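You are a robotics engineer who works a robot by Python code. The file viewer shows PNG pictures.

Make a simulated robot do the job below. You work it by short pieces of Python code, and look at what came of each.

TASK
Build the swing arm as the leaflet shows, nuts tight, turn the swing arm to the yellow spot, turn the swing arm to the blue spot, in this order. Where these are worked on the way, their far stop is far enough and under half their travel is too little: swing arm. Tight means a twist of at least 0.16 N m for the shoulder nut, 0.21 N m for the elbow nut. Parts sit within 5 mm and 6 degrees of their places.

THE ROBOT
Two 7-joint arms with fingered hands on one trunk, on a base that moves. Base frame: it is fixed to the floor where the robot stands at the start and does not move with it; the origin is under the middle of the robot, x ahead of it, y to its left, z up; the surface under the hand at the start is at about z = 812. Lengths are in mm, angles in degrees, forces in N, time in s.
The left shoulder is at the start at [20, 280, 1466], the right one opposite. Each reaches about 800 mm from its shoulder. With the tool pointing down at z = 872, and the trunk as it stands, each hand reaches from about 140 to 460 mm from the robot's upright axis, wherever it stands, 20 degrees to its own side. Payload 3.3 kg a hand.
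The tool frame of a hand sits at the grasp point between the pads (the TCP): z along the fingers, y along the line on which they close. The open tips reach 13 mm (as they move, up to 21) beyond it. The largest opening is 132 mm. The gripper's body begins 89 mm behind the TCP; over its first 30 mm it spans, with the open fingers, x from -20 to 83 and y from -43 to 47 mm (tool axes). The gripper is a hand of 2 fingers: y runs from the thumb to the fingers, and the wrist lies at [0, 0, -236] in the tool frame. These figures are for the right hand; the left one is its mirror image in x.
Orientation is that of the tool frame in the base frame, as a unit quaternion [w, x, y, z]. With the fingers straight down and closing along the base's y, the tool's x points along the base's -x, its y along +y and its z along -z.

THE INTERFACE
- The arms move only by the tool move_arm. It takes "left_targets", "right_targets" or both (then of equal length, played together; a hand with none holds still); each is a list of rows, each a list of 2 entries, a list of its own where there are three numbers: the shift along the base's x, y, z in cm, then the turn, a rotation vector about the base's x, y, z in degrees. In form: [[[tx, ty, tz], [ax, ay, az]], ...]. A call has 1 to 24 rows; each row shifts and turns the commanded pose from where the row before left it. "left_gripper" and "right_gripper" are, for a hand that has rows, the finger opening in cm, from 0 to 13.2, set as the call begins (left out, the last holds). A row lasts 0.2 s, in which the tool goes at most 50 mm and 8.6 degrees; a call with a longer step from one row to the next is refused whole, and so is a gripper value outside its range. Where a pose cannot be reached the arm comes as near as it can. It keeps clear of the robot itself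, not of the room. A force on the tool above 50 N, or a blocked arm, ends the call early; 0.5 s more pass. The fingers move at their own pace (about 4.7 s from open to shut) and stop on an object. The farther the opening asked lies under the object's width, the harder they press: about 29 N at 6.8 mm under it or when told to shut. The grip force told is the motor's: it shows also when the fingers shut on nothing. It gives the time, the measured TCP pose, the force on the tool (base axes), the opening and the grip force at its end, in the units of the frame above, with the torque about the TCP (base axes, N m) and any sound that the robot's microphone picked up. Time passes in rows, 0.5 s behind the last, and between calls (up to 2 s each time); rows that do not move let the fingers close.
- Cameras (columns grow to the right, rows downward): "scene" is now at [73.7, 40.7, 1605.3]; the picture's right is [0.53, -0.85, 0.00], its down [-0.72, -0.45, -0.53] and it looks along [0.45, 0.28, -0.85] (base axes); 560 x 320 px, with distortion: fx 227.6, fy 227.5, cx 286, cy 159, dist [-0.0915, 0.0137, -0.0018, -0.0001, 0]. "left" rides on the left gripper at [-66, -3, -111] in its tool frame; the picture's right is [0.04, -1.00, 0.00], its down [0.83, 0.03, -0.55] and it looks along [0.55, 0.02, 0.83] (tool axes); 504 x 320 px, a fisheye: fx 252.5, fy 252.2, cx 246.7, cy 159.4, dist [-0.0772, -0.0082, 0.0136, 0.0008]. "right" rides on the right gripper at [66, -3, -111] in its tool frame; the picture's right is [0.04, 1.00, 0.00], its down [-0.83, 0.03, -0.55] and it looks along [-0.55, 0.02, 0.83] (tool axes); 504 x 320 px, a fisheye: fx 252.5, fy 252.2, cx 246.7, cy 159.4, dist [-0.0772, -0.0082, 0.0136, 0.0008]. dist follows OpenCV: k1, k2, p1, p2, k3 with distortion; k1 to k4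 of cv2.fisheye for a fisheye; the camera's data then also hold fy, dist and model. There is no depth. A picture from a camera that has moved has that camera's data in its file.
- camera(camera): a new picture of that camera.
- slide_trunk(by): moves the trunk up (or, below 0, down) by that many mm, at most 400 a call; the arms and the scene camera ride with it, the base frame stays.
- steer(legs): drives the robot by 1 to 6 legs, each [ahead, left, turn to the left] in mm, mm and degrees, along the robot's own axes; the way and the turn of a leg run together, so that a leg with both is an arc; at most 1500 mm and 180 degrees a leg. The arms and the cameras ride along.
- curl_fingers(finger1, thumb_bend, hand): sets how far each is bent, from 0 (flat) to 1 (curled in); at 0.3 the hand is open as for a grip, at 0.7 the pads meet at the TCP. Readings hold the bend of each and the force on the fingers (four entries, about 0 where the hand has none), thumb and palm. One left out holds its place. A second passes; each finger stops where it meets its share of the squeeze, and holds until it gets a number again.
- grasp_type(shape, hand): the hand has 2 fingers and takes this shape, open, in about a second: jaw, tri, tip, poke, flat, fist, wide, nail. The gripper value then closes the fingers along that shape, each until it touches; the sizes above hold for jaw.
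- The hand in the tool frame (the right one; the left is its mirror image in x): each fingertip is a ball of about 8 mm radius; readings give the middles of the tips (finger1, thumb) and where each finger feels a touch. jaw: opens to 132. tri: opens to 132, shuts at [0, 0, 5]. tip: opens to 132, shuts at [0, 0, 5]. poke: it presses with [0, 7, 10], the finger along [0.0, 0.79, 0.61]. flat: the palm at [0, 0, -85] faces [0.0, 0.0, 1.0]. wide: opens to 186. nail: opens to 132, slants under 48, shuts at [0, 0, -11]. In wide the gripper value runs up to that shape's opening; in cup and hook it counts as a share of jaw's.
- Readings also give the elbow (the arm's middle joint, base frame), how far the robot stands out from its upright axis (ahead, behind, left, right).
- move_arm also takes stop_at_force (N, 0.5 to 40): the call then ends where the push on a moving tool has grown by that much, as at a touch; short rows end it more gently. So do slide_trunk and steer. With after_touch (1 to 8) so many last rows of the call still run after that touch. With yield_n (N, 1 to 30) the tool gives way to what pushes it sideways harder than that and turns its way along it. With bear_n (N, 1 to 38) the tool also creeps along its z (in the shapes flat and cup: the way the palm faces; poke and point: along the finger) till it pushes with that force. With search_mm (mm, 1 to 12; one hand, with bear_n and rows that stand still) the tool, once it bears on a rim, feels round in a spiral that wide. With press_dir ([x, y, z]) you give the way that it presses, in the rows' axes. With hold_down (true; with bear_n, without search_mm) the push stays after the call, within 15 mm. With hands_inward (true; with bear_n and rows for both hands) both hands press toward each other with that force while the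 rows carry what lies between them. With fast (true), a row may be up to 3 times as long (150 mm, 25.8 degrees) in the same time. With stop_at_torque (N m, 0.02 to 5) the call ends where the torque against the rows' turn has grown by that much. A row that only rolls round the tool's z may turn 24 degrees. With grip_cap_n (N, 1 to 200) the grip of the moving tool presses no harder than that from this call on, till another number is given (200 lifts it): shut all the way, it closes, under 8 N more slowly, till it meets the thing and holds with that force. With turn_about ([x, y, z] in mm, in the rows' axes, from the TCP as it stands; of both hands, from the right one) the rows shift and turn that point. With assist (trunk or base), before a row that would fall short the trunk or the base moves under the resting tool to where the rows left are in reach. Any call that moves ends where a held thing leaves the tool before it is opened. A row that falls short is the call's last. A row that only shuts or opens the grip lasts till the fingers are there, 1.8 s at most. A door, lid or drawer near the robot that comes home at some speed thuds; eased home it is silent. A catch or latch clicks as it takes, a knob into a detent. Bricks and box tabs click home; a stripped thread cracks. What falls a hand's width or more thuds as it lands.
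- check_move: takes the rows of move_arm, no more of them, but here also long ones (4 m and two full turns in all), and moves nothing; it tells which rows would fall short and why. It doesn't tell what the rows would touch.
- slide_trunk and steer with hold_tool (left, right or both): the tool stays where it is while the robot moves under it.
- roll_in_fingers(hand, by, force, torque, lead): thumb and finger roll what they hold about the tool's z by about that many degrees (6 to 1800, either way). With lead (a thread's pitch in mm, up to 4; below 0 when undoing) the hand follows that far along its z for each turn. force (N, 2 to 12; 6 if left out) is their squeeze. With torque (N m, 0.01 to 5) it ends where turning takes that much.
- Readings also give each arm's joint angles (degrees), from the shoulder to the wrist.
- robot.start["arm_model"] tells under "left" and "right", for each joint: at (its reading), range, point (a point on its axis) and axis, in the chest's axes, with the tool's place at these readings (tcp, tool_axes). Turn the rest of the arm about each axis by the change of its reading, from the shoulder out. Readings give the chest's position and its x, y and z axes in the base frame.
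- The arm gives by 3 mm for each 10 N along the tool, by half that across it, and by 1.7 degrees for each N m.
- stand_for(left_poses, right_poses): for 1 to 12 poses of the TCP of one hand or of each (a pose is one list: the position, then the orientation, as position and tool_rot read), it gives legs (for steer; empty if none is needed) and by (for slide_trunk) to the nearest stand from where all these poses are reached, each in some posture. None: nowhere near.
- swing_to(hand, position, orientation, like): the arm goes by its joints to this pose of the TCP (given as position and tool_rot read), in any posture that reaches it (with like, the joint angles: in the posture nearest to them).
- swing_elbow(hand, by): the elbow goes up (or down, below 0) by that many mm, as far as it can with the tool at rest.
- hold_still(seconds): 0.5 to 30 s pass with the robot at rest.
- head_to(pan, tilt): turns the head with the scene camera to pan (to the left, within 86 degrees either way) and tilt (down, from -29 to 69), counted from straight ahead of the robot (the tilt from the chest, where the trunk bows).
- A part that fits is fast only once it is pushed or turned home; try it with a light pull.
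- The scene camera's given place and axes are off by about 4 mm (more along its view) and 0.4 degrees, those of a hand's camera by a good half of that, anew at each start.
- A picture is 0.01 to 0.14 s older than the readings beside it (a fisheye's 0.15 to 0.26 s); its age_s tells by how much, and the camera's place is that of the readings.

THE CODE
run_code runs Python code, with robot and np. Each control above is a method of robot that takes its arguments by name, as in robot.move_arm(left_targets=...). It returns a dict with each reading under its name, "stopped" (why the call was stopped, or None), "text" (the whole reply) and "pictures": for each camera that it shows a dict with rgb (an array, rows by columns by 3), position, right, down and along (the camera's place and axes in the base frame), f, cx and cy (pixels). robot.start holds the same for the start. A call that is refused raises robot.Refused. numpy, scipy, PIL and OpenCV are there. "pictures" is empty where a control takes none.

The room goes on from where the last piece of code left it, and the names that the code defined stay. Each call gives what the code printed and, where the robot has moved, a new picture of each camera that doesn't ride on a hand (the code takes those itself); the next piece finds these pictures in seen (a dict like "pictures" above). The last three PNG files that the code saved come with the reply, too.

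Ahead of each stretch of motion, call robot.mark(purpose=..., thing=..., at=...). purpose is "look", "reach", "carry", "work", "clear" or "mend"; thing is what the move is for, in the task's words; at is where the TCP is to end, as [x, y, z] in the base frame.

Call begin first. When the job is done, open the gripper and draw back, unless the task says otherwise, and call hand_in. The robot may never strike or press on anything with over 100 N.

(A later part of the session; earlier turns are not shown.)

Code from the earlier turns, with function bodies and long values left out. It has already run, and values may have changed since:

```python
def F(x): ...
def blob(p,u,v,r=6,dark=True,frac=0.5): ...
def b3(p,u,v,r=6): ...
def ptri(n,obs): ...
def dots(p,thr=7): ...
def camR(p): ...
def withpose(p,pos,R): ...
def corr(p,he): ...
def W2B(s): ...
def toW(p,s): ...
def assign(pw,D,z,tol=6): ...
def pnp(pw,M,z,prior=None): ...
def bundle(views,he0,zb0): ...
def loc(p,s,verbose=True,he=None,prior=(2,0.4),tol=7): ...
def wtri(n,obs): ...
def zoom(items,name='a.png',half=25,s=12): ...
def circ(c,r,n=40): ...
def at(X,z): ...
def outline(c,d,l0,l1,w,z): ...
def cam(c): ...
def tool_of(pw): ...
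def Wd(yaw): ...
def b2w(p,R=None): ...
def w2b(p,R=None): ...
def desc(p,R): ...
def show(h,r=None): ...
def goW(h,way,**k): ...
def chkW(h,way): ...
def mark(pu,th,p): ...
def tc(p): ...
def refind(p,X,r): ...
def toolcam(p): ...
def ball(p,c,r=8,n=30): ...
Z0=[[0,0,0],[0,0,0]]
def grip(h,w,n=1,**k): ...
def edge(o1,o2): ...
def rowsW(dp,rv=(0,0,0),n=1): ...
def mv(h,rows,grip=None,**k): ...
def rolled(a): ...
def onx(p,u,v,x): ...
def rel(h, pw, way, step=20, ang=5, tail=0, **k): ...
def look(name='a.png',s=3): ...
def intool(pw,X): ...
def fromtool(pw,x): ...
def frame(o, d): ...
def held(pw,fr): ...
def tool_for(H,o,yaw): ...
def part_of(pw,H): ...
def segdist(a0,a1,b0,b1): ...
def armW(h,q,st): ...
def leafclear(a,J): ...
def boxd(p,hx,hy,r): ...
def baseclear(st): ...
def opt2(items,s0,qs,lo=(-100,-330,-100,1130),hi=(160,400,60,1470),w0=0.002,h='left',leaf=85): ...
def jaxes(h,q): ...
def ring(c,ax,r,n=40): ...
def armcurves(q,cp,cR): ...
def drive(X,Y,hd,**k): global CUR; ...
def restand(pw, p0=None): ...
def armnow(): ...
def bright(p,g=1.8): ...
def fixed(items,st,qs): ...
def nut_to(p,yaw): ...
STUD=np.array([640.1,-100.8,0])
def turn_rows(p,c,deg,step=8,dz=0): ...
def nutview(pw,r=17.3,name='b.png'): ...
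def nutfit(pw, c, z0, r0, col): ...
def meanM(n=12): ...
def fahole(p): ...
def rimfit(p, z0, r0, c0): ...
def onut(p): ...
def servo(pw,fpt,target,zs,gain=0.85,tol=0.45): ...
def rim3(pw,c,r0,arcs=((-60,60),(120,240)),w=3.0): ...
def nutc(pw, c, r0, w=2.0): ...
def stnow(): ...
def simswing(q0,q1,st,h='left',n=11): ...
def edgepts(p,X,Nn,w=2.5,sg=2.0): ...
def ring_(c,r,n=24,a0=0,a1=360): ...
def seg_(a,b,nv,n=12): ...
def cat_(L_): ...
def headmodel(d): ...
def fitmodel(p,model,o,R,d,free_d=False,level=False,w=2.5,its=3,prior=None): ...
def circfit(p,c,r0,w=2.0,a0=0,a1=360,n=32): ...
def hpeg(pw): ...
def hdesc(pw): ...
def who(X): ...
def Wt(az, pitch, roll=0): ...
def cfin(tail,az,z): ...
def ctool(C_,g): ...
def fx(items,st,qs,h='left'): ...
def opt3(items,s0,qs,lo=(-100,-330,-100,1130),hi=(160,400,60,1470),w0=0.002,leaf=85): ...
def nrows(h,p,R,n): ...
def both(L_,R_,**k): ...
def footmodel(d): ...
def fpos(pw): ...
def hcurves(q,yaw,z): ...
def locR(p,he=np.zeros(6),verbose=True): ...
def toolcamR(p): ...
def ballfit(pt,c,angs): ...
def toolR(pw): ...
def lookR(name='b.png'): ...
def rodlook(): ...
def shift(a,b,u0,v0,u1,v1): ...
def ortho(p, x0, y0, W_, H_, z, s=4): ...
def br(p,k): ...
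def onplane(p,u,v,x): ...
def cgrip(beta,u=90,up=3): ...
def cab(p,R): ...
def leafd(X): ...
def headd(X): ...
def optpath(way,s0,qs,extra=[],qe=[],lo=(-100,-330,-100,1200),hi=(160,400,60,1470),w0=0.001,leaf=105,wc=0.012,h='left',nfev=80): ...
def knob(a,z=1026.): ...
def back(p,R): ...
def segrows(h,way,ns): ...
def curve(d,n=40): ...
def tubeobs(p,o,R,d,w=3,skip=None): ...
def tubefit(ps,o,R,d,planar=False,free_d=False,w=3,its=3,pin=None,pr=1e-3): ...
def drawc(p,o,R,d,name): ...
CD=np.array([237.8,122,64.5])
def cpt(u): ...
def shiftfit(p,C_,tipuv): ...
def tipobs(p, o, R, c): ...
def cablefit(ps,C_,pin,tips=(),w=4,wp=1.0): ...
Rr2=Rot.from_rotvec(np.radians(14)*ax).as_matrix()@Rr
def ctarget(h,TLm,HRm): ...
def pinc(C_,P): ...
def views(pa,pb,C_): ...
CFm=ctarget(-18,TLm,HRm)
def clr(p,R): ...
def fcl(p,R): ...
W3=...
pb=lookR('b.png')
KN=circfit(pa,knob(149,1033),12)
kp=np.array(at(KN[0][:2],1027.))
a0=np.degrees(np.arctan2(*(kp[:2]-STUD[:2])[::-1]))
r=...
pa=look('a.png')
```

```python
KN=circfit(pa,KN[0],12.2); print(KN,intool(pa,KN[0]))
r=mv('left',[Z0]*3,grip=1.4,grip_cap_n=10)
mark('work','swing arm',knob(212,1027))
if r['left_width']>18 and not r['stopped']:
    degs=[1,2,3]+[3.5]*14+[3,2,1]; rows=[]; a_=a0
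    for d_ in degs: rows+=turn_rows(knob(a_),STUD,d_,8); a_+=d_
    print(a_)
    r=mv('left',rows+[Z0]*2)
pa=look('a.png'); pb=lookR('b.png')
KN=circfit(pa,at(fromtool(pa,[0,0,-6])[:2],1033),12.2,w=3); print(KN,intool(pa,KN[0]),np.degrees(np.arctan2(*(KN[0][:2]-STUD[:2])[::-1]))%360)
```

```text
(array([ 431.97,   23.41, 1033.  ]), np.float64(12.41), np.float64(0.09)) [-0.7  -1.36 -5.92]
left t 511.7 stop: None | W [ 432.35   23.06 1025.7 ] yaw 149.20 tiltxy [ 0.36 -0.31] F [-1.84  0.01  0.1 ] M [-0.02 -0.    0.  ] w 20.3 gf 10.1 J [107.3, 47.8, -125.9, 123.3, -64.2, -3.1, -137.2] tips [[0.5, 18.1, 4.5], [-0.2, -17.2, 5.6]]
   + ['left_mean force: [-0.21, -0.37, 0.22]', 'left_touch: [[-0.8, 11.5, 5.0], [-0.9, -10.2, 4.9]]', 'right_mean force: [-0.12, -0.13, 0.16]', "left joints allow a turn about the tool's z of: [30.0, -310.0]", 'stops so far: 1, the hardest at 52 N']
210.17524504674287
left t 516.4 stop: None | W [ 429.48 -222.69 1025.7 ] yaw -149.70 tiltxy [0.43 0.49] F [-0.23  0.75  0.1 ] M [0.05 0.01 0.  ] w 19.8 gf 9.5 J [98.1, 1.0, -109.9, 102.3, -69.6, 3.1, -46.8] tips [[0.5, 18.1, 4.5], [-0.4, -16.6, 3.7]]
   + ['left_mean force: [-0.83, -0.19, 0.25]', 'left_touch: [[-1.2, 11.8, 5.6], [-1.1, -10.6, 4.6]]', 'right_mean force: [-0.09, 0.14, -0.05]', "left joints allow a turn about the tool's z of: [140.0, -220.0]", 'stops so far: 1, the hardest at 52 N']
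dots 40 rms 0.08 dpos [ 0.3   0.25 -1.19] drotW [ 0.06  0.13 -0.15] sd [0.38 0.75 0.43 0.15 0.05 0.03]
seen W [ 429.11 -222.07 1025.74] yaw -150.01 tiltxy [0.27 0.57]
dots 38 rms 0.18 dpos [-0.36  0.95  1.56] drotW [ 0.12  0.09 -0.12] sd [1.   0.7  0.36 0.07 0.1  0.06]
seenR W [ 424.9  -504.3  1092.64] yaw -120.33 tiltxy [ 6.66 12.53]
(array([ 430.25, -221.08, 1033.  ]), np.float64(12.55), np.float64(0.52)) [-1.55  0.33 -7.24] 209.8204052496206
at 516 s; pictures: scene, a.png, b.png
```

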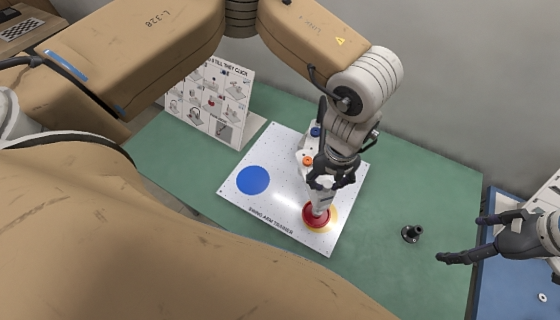

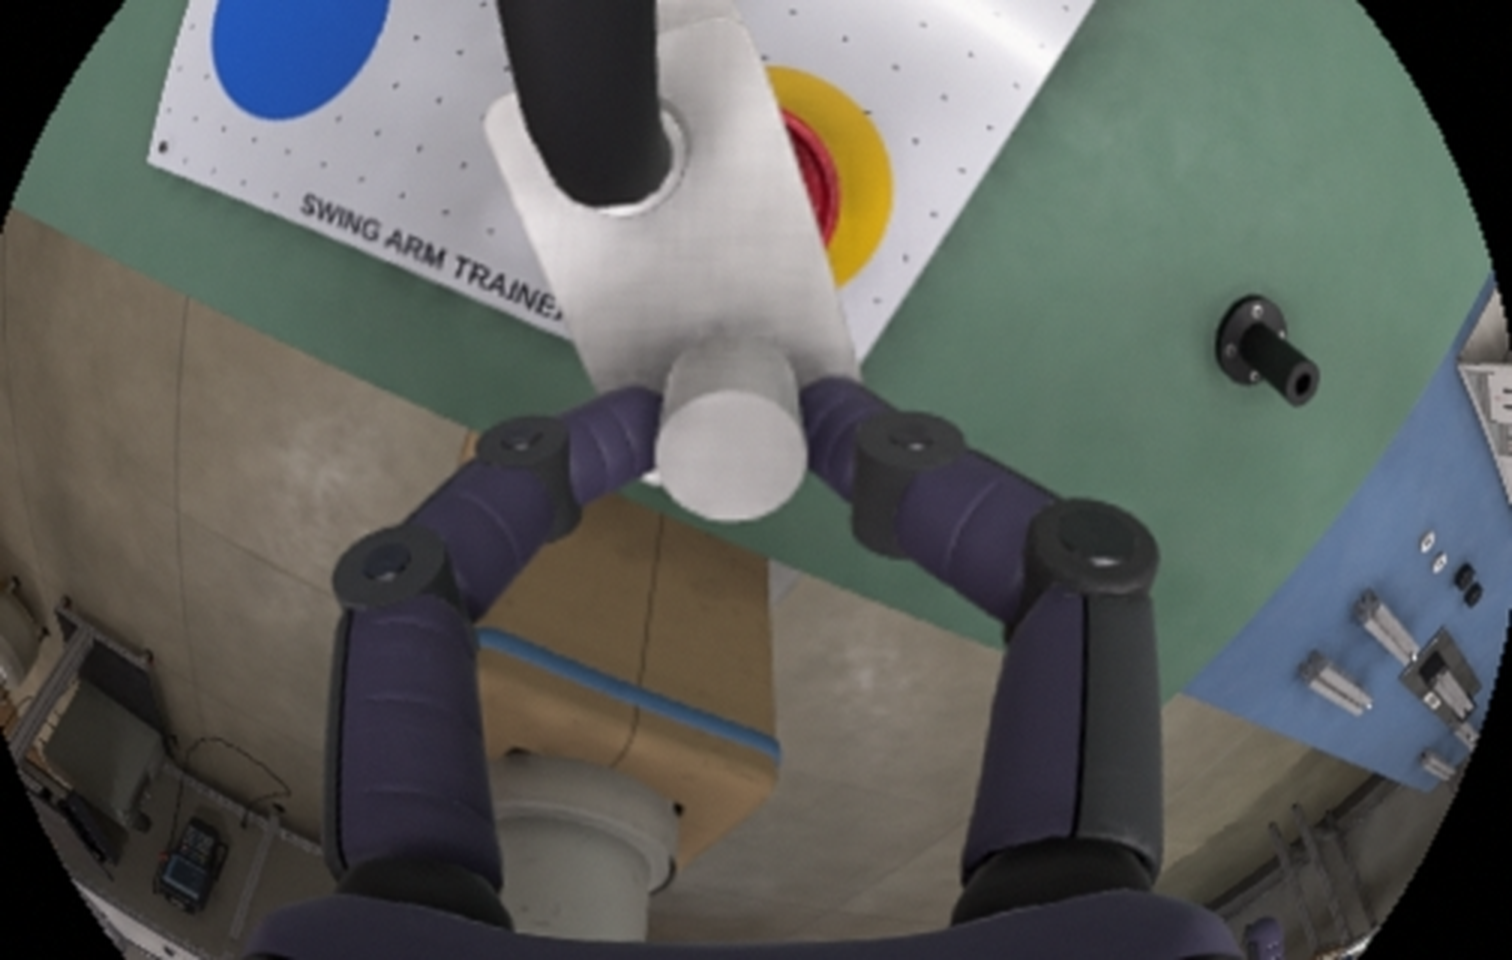

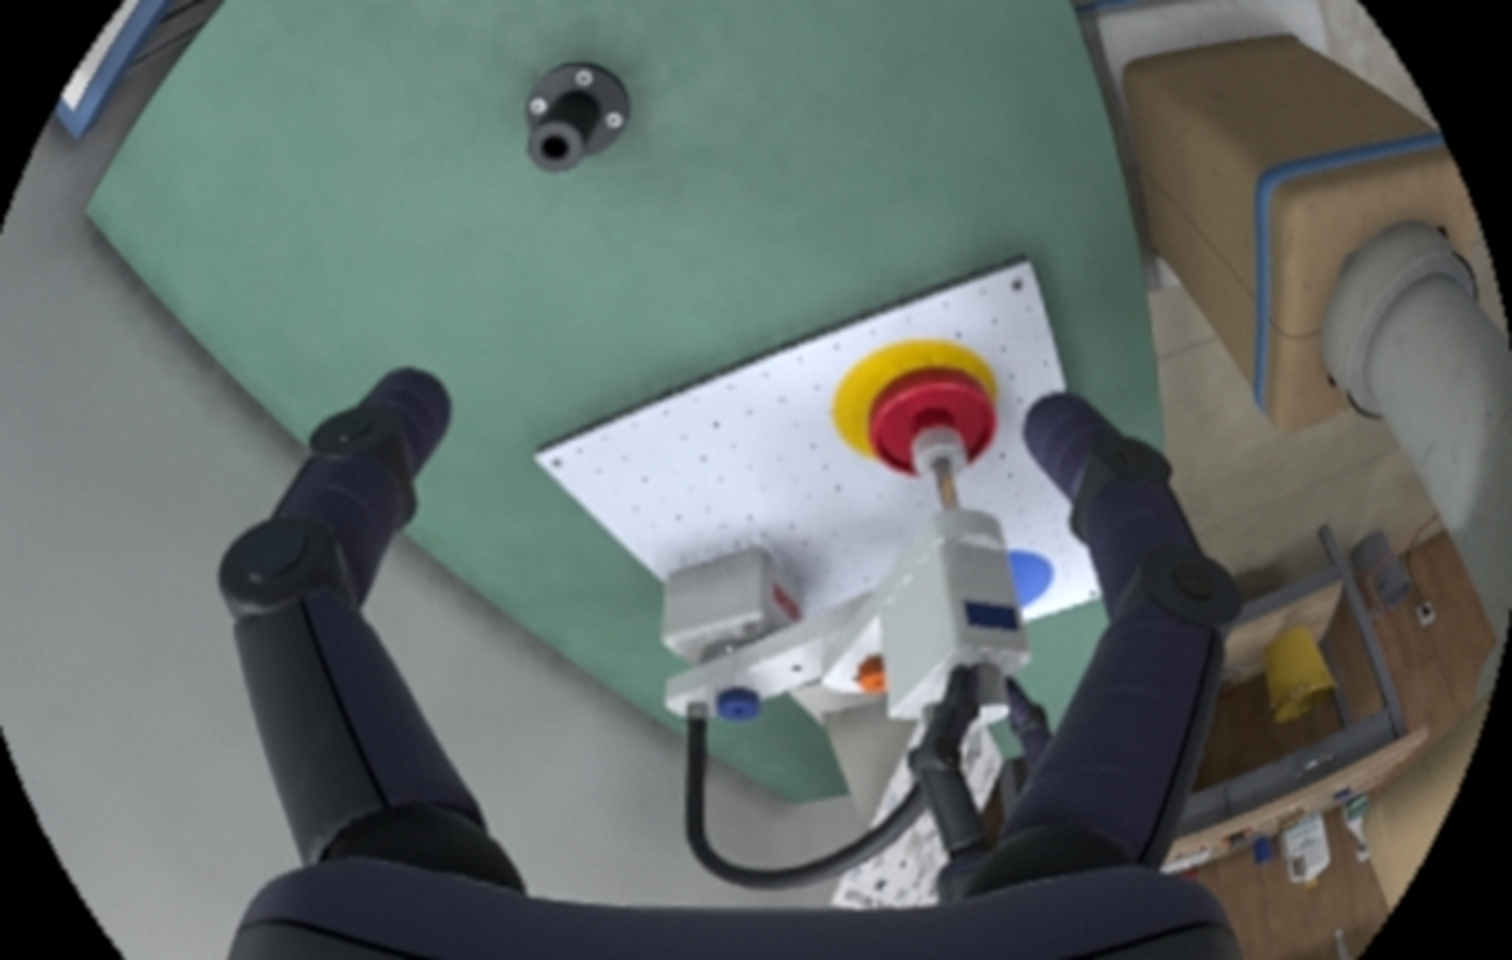

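```python
r=mv('left',turn_rows(knob(210.2),STUD,3.6,0.6)+[Z0]*3,stop_at_force=5)
pa=look('a.png'); pb=lookR('b.png')
def kn(pa):
    K_=circfit(pa,at(fromtool(pa,[-1,0,-6])[:2],1033),12.3,w=3); a=np.degrees(np.arctan2(*(K_[0][:2]-STUD[:2])[::-1]))%360; print(K_,intool(pa,K_[0]),a); return a
a1=kn(pa)
```

```text
left t 518.9 stop: None | W [ 436.87 -235.56 1026.8 ] yaw -146.32 tiltxy [0.34 0.03] F [ 0.46 -0.19  0.6 ] M [ 0.03 -0.   -0.03] w 19.8 gf 9.8 J [97.6, -0.9, -109.5, 98.3, -69.8, 4.1, -45.2] tips [[0.5, 18.1, 4.5], [-0.4, -16.6, 3.7]]
   + ['left_mean force: [-0.17, -0.02, 0.14]', 'left_touch: [[-1.4, 11.7, 4.8], [-1.0, -11.4, 4.1]]', 'right_mean force: [-0.26, 0.14, 0.13]', "left joints allow a turn about the tool's z of: [140.0, -220.0]", 'stops so far: 1, the hardest at 52 N']
dots 42 rms 0.07 dpos [ 0.   -2.13 -0.72] drotW [ 0.04  0.04 -0.14] sd [0.38 0.69 0.37 0.13 0.05 0.03]
seen W [ 436.58 -234.9  1026.12] yaw -146.49 tiltxy [0.32 0.25]
dots 36 rms 0.17 dpos [0.19 1.58 1.82] drotW [ 0.06  0.13 -0.08] sd [0.88 0.85 0.35 0.09 0.09 0.05]
seenR W [ 425.27 -503.93 1092.8 ] yaw -120.30 tiltxy [ 6.62 12.48]
(array([ 437.53, -233.74, 1033.  ]), np.float64(12.57), np.float64(0.71)) [-1.48  0.45 -6.86] 213.27532924103414
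at 519 s; pictures: scene, a.png, b.png
```

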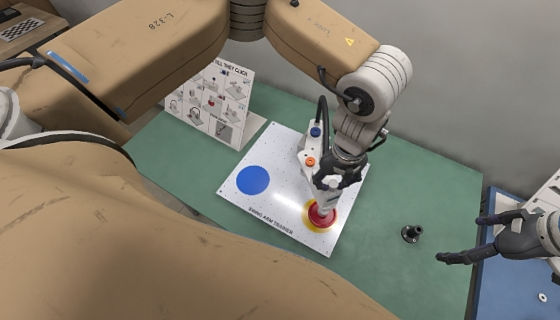

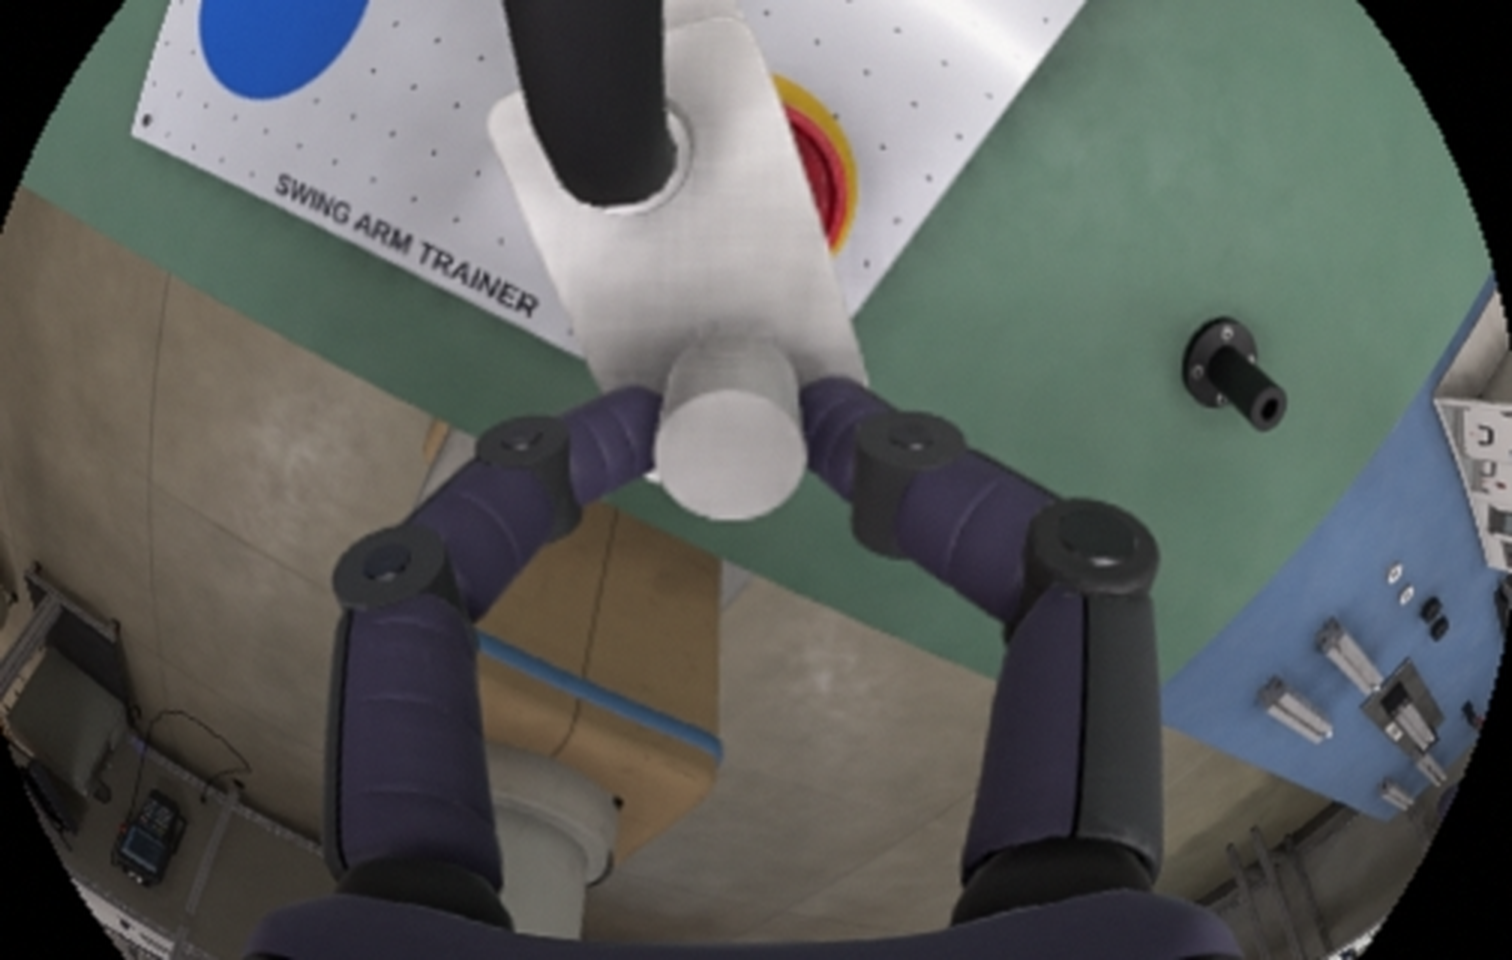

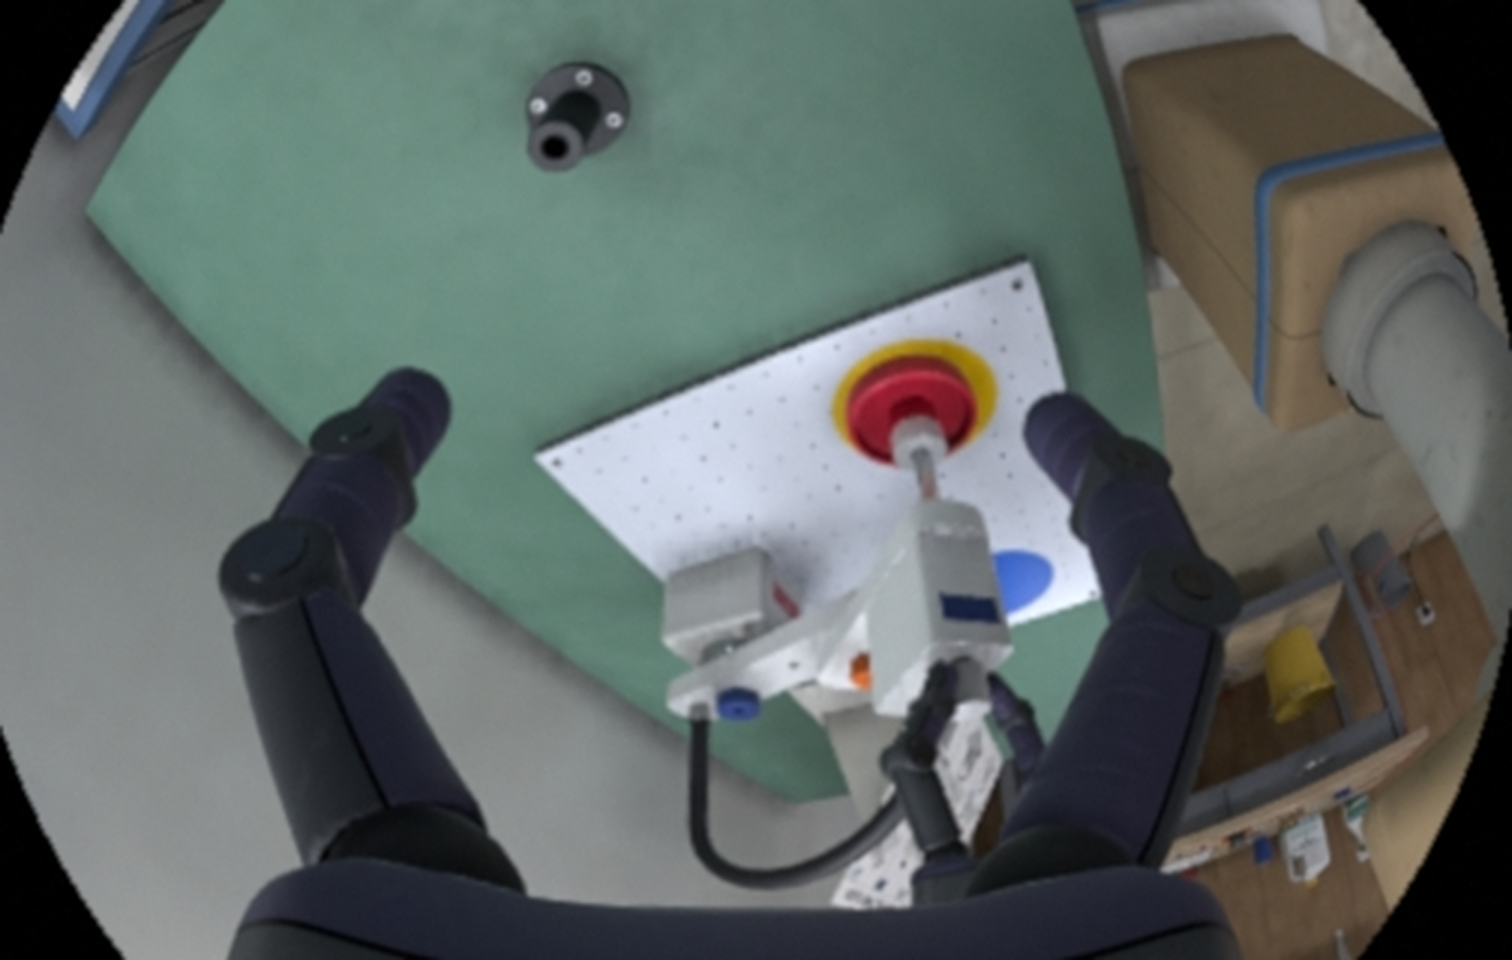

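```python
mark('work','swing arm',knob(215,1027))
r=mv('left',turn_rows(knob(213.8),STUD,6,0.6)+[Z0]*3,stop_at_force=4)
pa=look('a.png'); pb=lookR('b.png'); a1=kn(pa)
```

```text
left t 520.5 stop: stopped in row 4 (left hand): the force on the tool changed by as much as was asked; the commanded pose now lies on the row's line, as far along as the tool got | W [ 440.28 -238.29 1027.1 ] yaw -144.37 tiltxy [0.06 0.47] F [-2.38  0.78 -0.2 ] M [ 0.02 -0.01 -0.04] w 19.9 gf 9.7 J [97.4, -1.8, -109.4, 96.1, -70.3, 5.1, -44.4] tips [[0.5, 18.1, 4.5], [-0.4, -16.6, 3.7]]
   + ['left_touch: [[-1.1, 12.9, 4.6], [-0.5, -11.5, 4.3]]', "left joints allow a turn about the tool's z of: [140.0, -220.0]", 'stops so far: 1, the hardest at 52 N', "stopped in row 4 (left hand): the force on the tool changed by as much as was asked; the commanded pose now lies on the row's line, as far along as the tool got"]
dots 42 rms 0.09 dpos [-0.84 -0.36 -1.37] drotW [ 0.12 -0.01 -0.11] sd [0.39 0.74 0.43 0.14 0.05 0.03]
seen W [ 438.94 -237.81 1026.04] yaw -144.56 tiltxy [-0.07  0.6 ]
dots 32 rms 0.18 dpos [1.49 0.76 1.72] drotW [ 0.12  0.22 -0.02] sd [1.08 1.07 0.35 0.11 0.11 0.06]
seenR W [ 426.17 -504.44 1092.7 ] yaw -120.27 tiltxy [ 6.51 12.54]
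(array([ 439.56, -236.08, 1033.  ]), np.float64(12.58), np.float64(0.64)) [-1.55  1.11 -6.94] 214.0031156829892
at 520 s; pictures: scene, a.png, b.png
```

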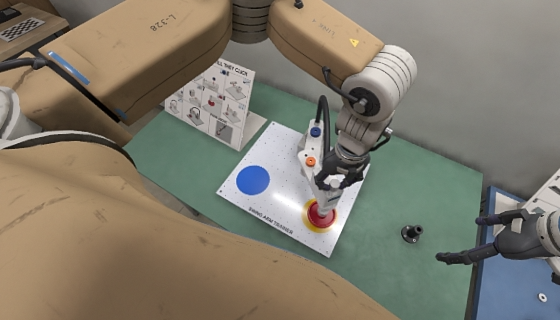

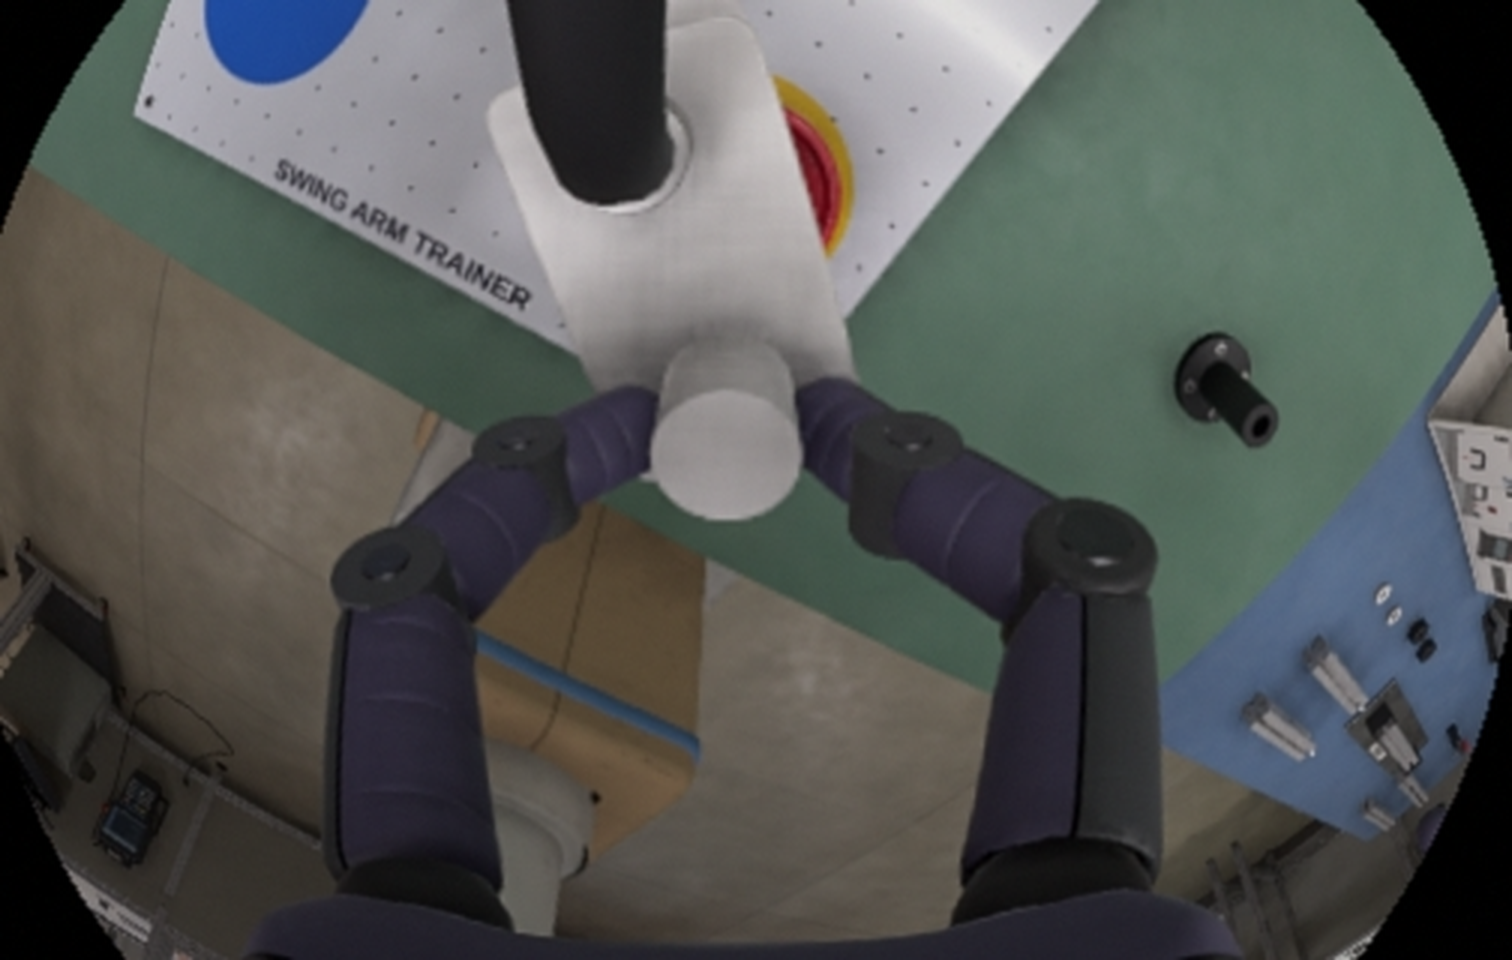

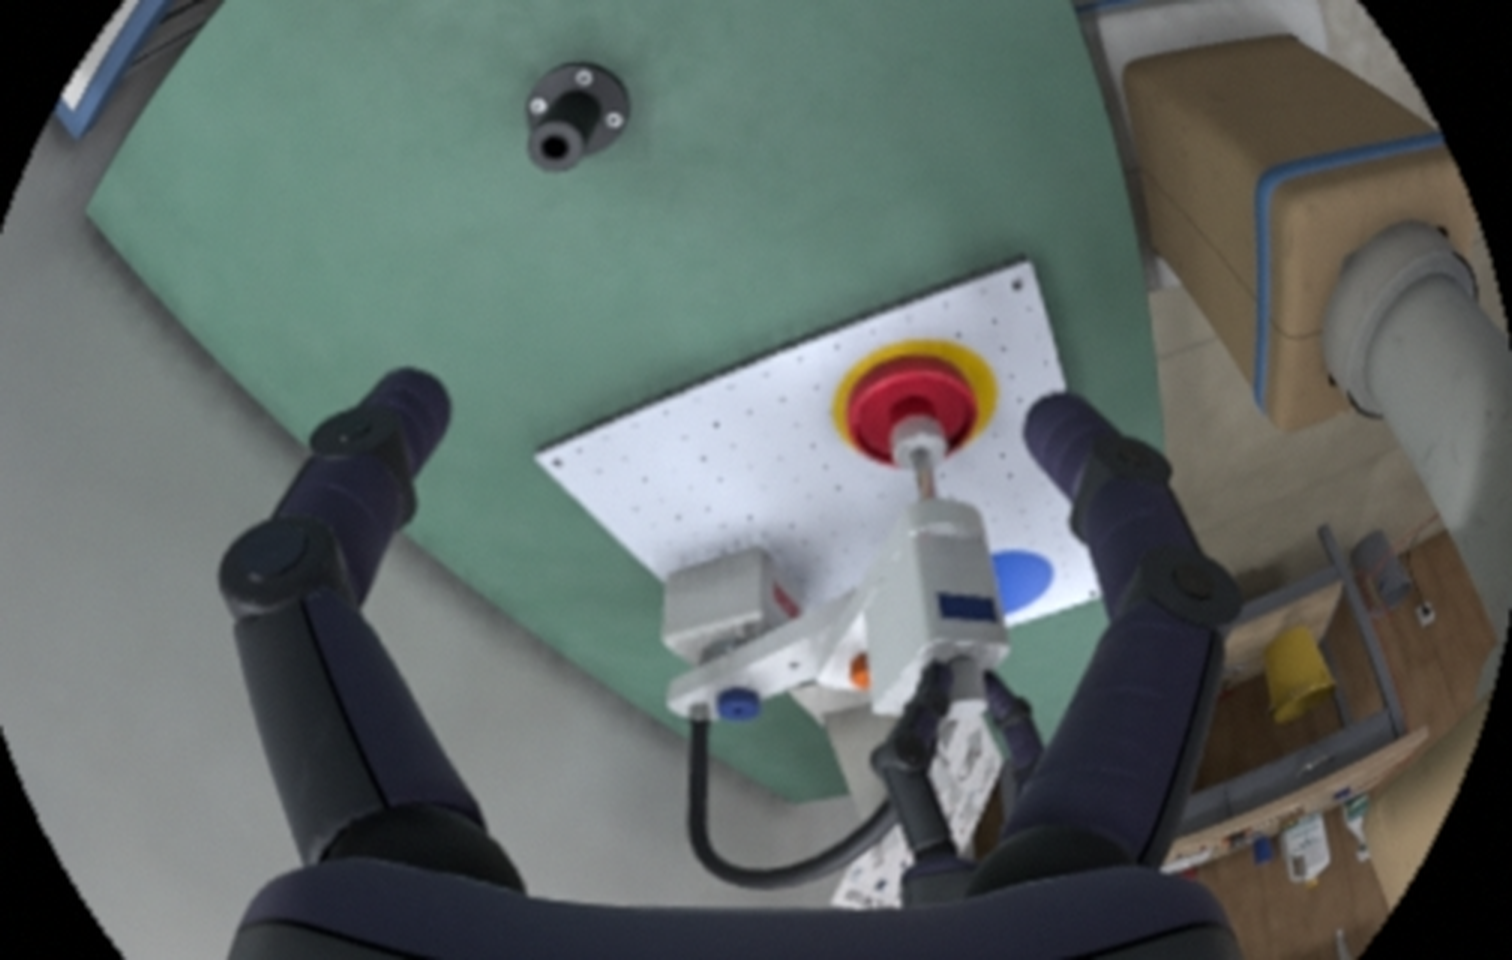

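```python
PY=(pa,pb)
mark('work','swing arm',knob(148,1027))
degs=[1,2,3]+[3.8]*14+[3,2,1]; rows=[]; a_=215.6
for d_ in degs: rows+=turn_rows(knob(a_),STUD,-d_,8); a_-=d_
print(a_)
r=mv('left',rows+[Z0]*1)
pa=look('a.png'); pb=lookR('b.png'); a1=kn(pa)
```

```text
150.39999999999984
left t 525.4 stop: None | W [ 428.01   22.28 1026.2 ] yaw 150.57 tiltxy [ 0.1  -0.31] F [ 1.61 -0.57  0.3 ] M [-0.02  0.03  0.  ] w 21.6 gf 10.0 J [105.3, 48.9, -122.7, 124.4, -66.5, -3.6, -135.1] tips [[-0.3, 16.9, 4.1], [-0.3, -17.4, 3.9]]
   + ['left_touch: [[-0.8, 12.3, 4.6], [-1.1, -11.6, 3.3]]', "left joints allow a turn about the tool's z of: [40.0, -310.0]", 'stops so far: 1, the hardest at 52 N']
dots 47 rms 0.09 dpos [-1.45  1.    0.59] drotW [ 0.09  0.01 -0.12] sd [0.31 0.71 0.45 0.14 0.04 0.03]
seen W [ 427.03   23.37 1026.23] yaw 150.38 tiltxy [ 0.19 -0.3 ]
dots 37 rms 0.18 dpos [ 1.47  0.32 -0.92] drotW [0.26 0.25 0.22] sd [1.03 0.96 0.33 0.1  0.11 0.06]
seenR W [ 426.44 -503.81 1091.64] yaw -120.18 tiltxy [ 6.48 12.68]
(array([ 427.76,   22.61, 1033.  ]), np.float64(12.49), np.float64(0.41)) [-1.05 -0.32 -6.76] 149.8352144518155
at 525 s; pictures: scene, a.png, b.png
```

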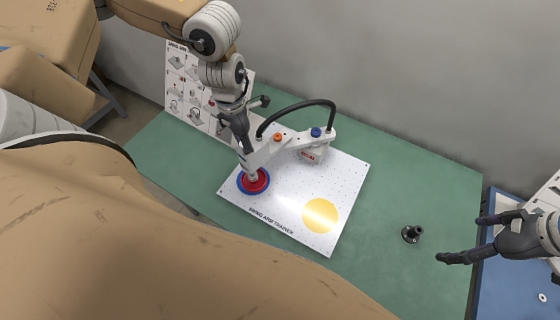

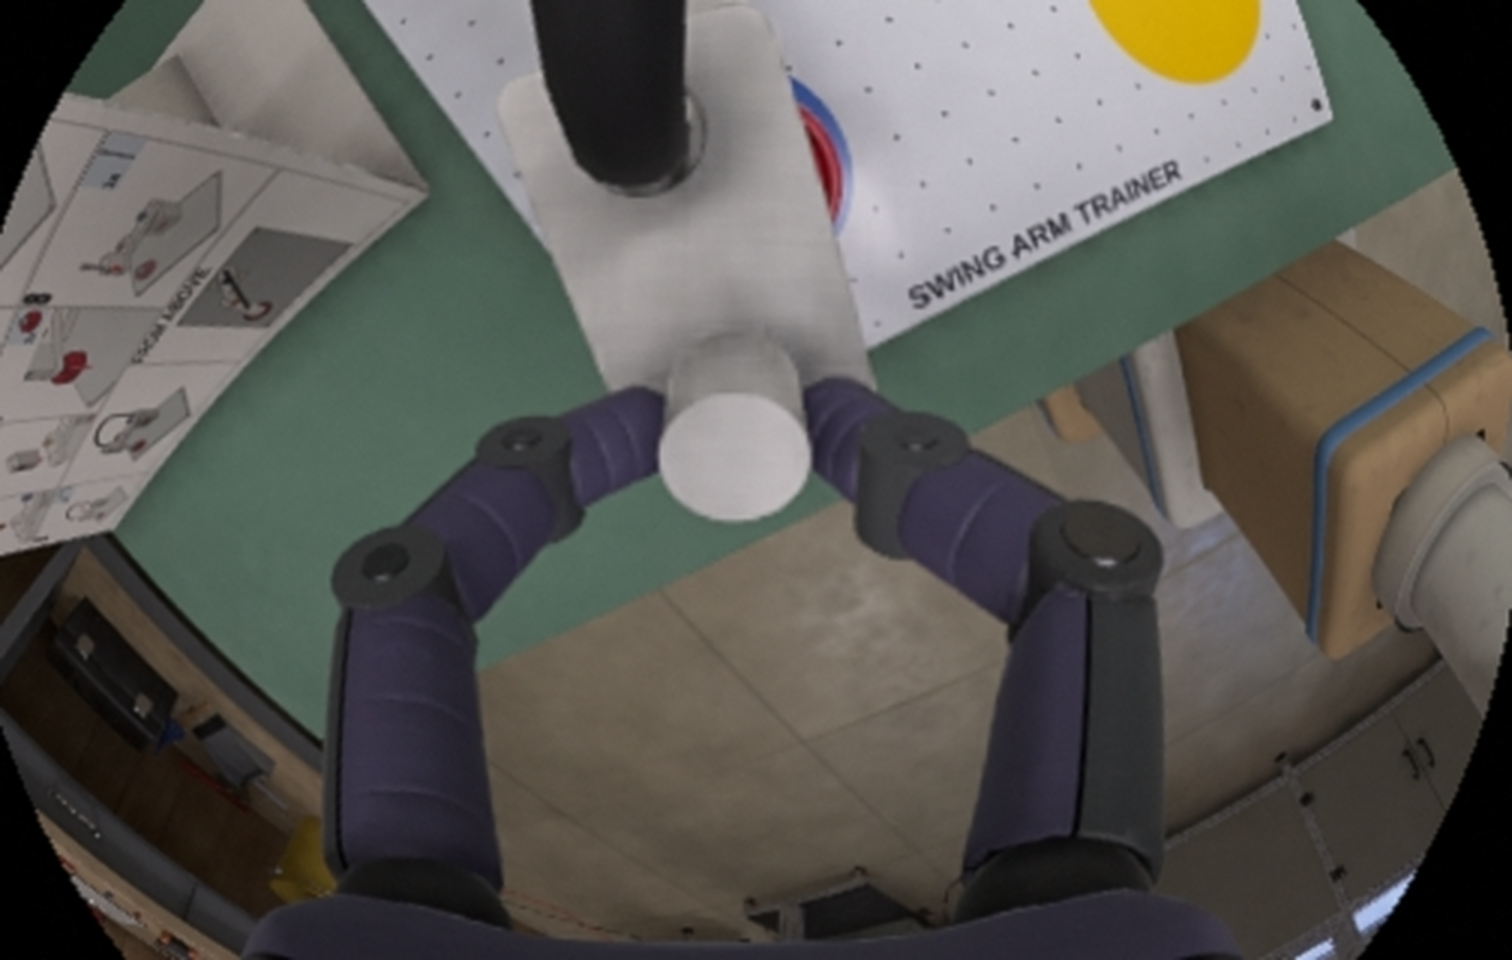

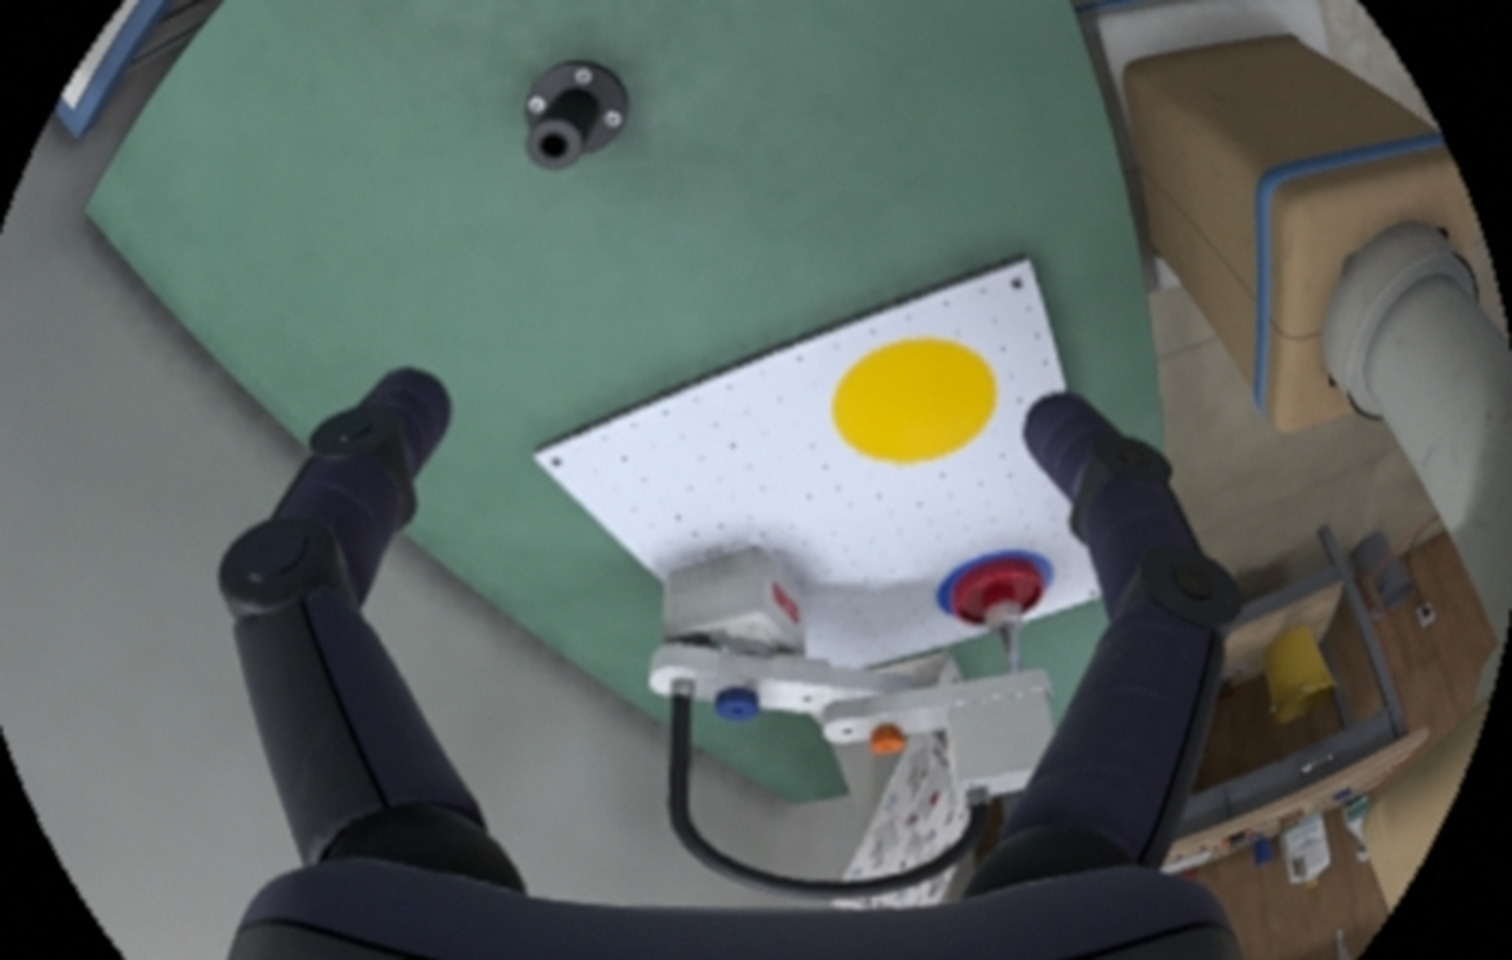

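```python
d_=knob(147.3,1033)-[427.76,22.61,1033]; print(d_)
r=mv('left',rowsW(d_,[0,0,-2.2],n=6)+[Z0]*3,stop_at_force=5)
pa=look('a.png'); pb=lookR('b.png'); a1=kn(pa)
```

```text
[9.28 6.95 0.  ]
left t 527.4 stop: None | W [ 437.33   30.52 1028.1 ] yaw 148.39 tiltxy [ 0.31 -0.16] F [-2.46  0.6  -0.2 ] M [-0.01  0.07  0.04] w 21.6 gf 10.0 J [105.6, 49.4, -123.0, 122.1, -66.6, -2.9, -140.1] tips [[-0.3, 16.9, 4.1], [-0.3, -17.4, 3.9]]
   + ['left_mean force: [-2.83, -0.28, 0.45]', 'left_touch: [[-0.1, 12.2, 3.9], [-0.8, -12.3, 3.2]]', 'right_mean force: [0.12, 0.28, 0.06]', "left joints allow a turn about the tool's z of: [30.0, -310.0]", 'stops so far: 1, the hardest at 52 N']
dots 45 rms 0.08 dpos [ 0.07  1.76 -0.99] drotW [ 0.09 -0.02 -0.09] sd [0.33 0.7  0.44 0.14 0.05 0.03]
seen W [ 435.54   31.1  1026.7 ] yaw 148.12 tiltxy [0.27 0.05]
dots 34 rms 0.18 dpos [-0.02  1.   -1.36] drotW [0.24 0.12 0.12] sd [1.05 0.94 0.33 0.1  0.11 0.06]
seenR W [ 425.18 -503.1  1091.34] yaw -120.26 tiltxy [ 6.64 12.63]
(array([ 436.14,   30.47, 1033.  ]), np.float64(12.67), np.float64(0.46)) [-0.87 -0.2  -6.3 ] 147.23396581453872
at 527 s; pictures: scene, a.png, b.png
```

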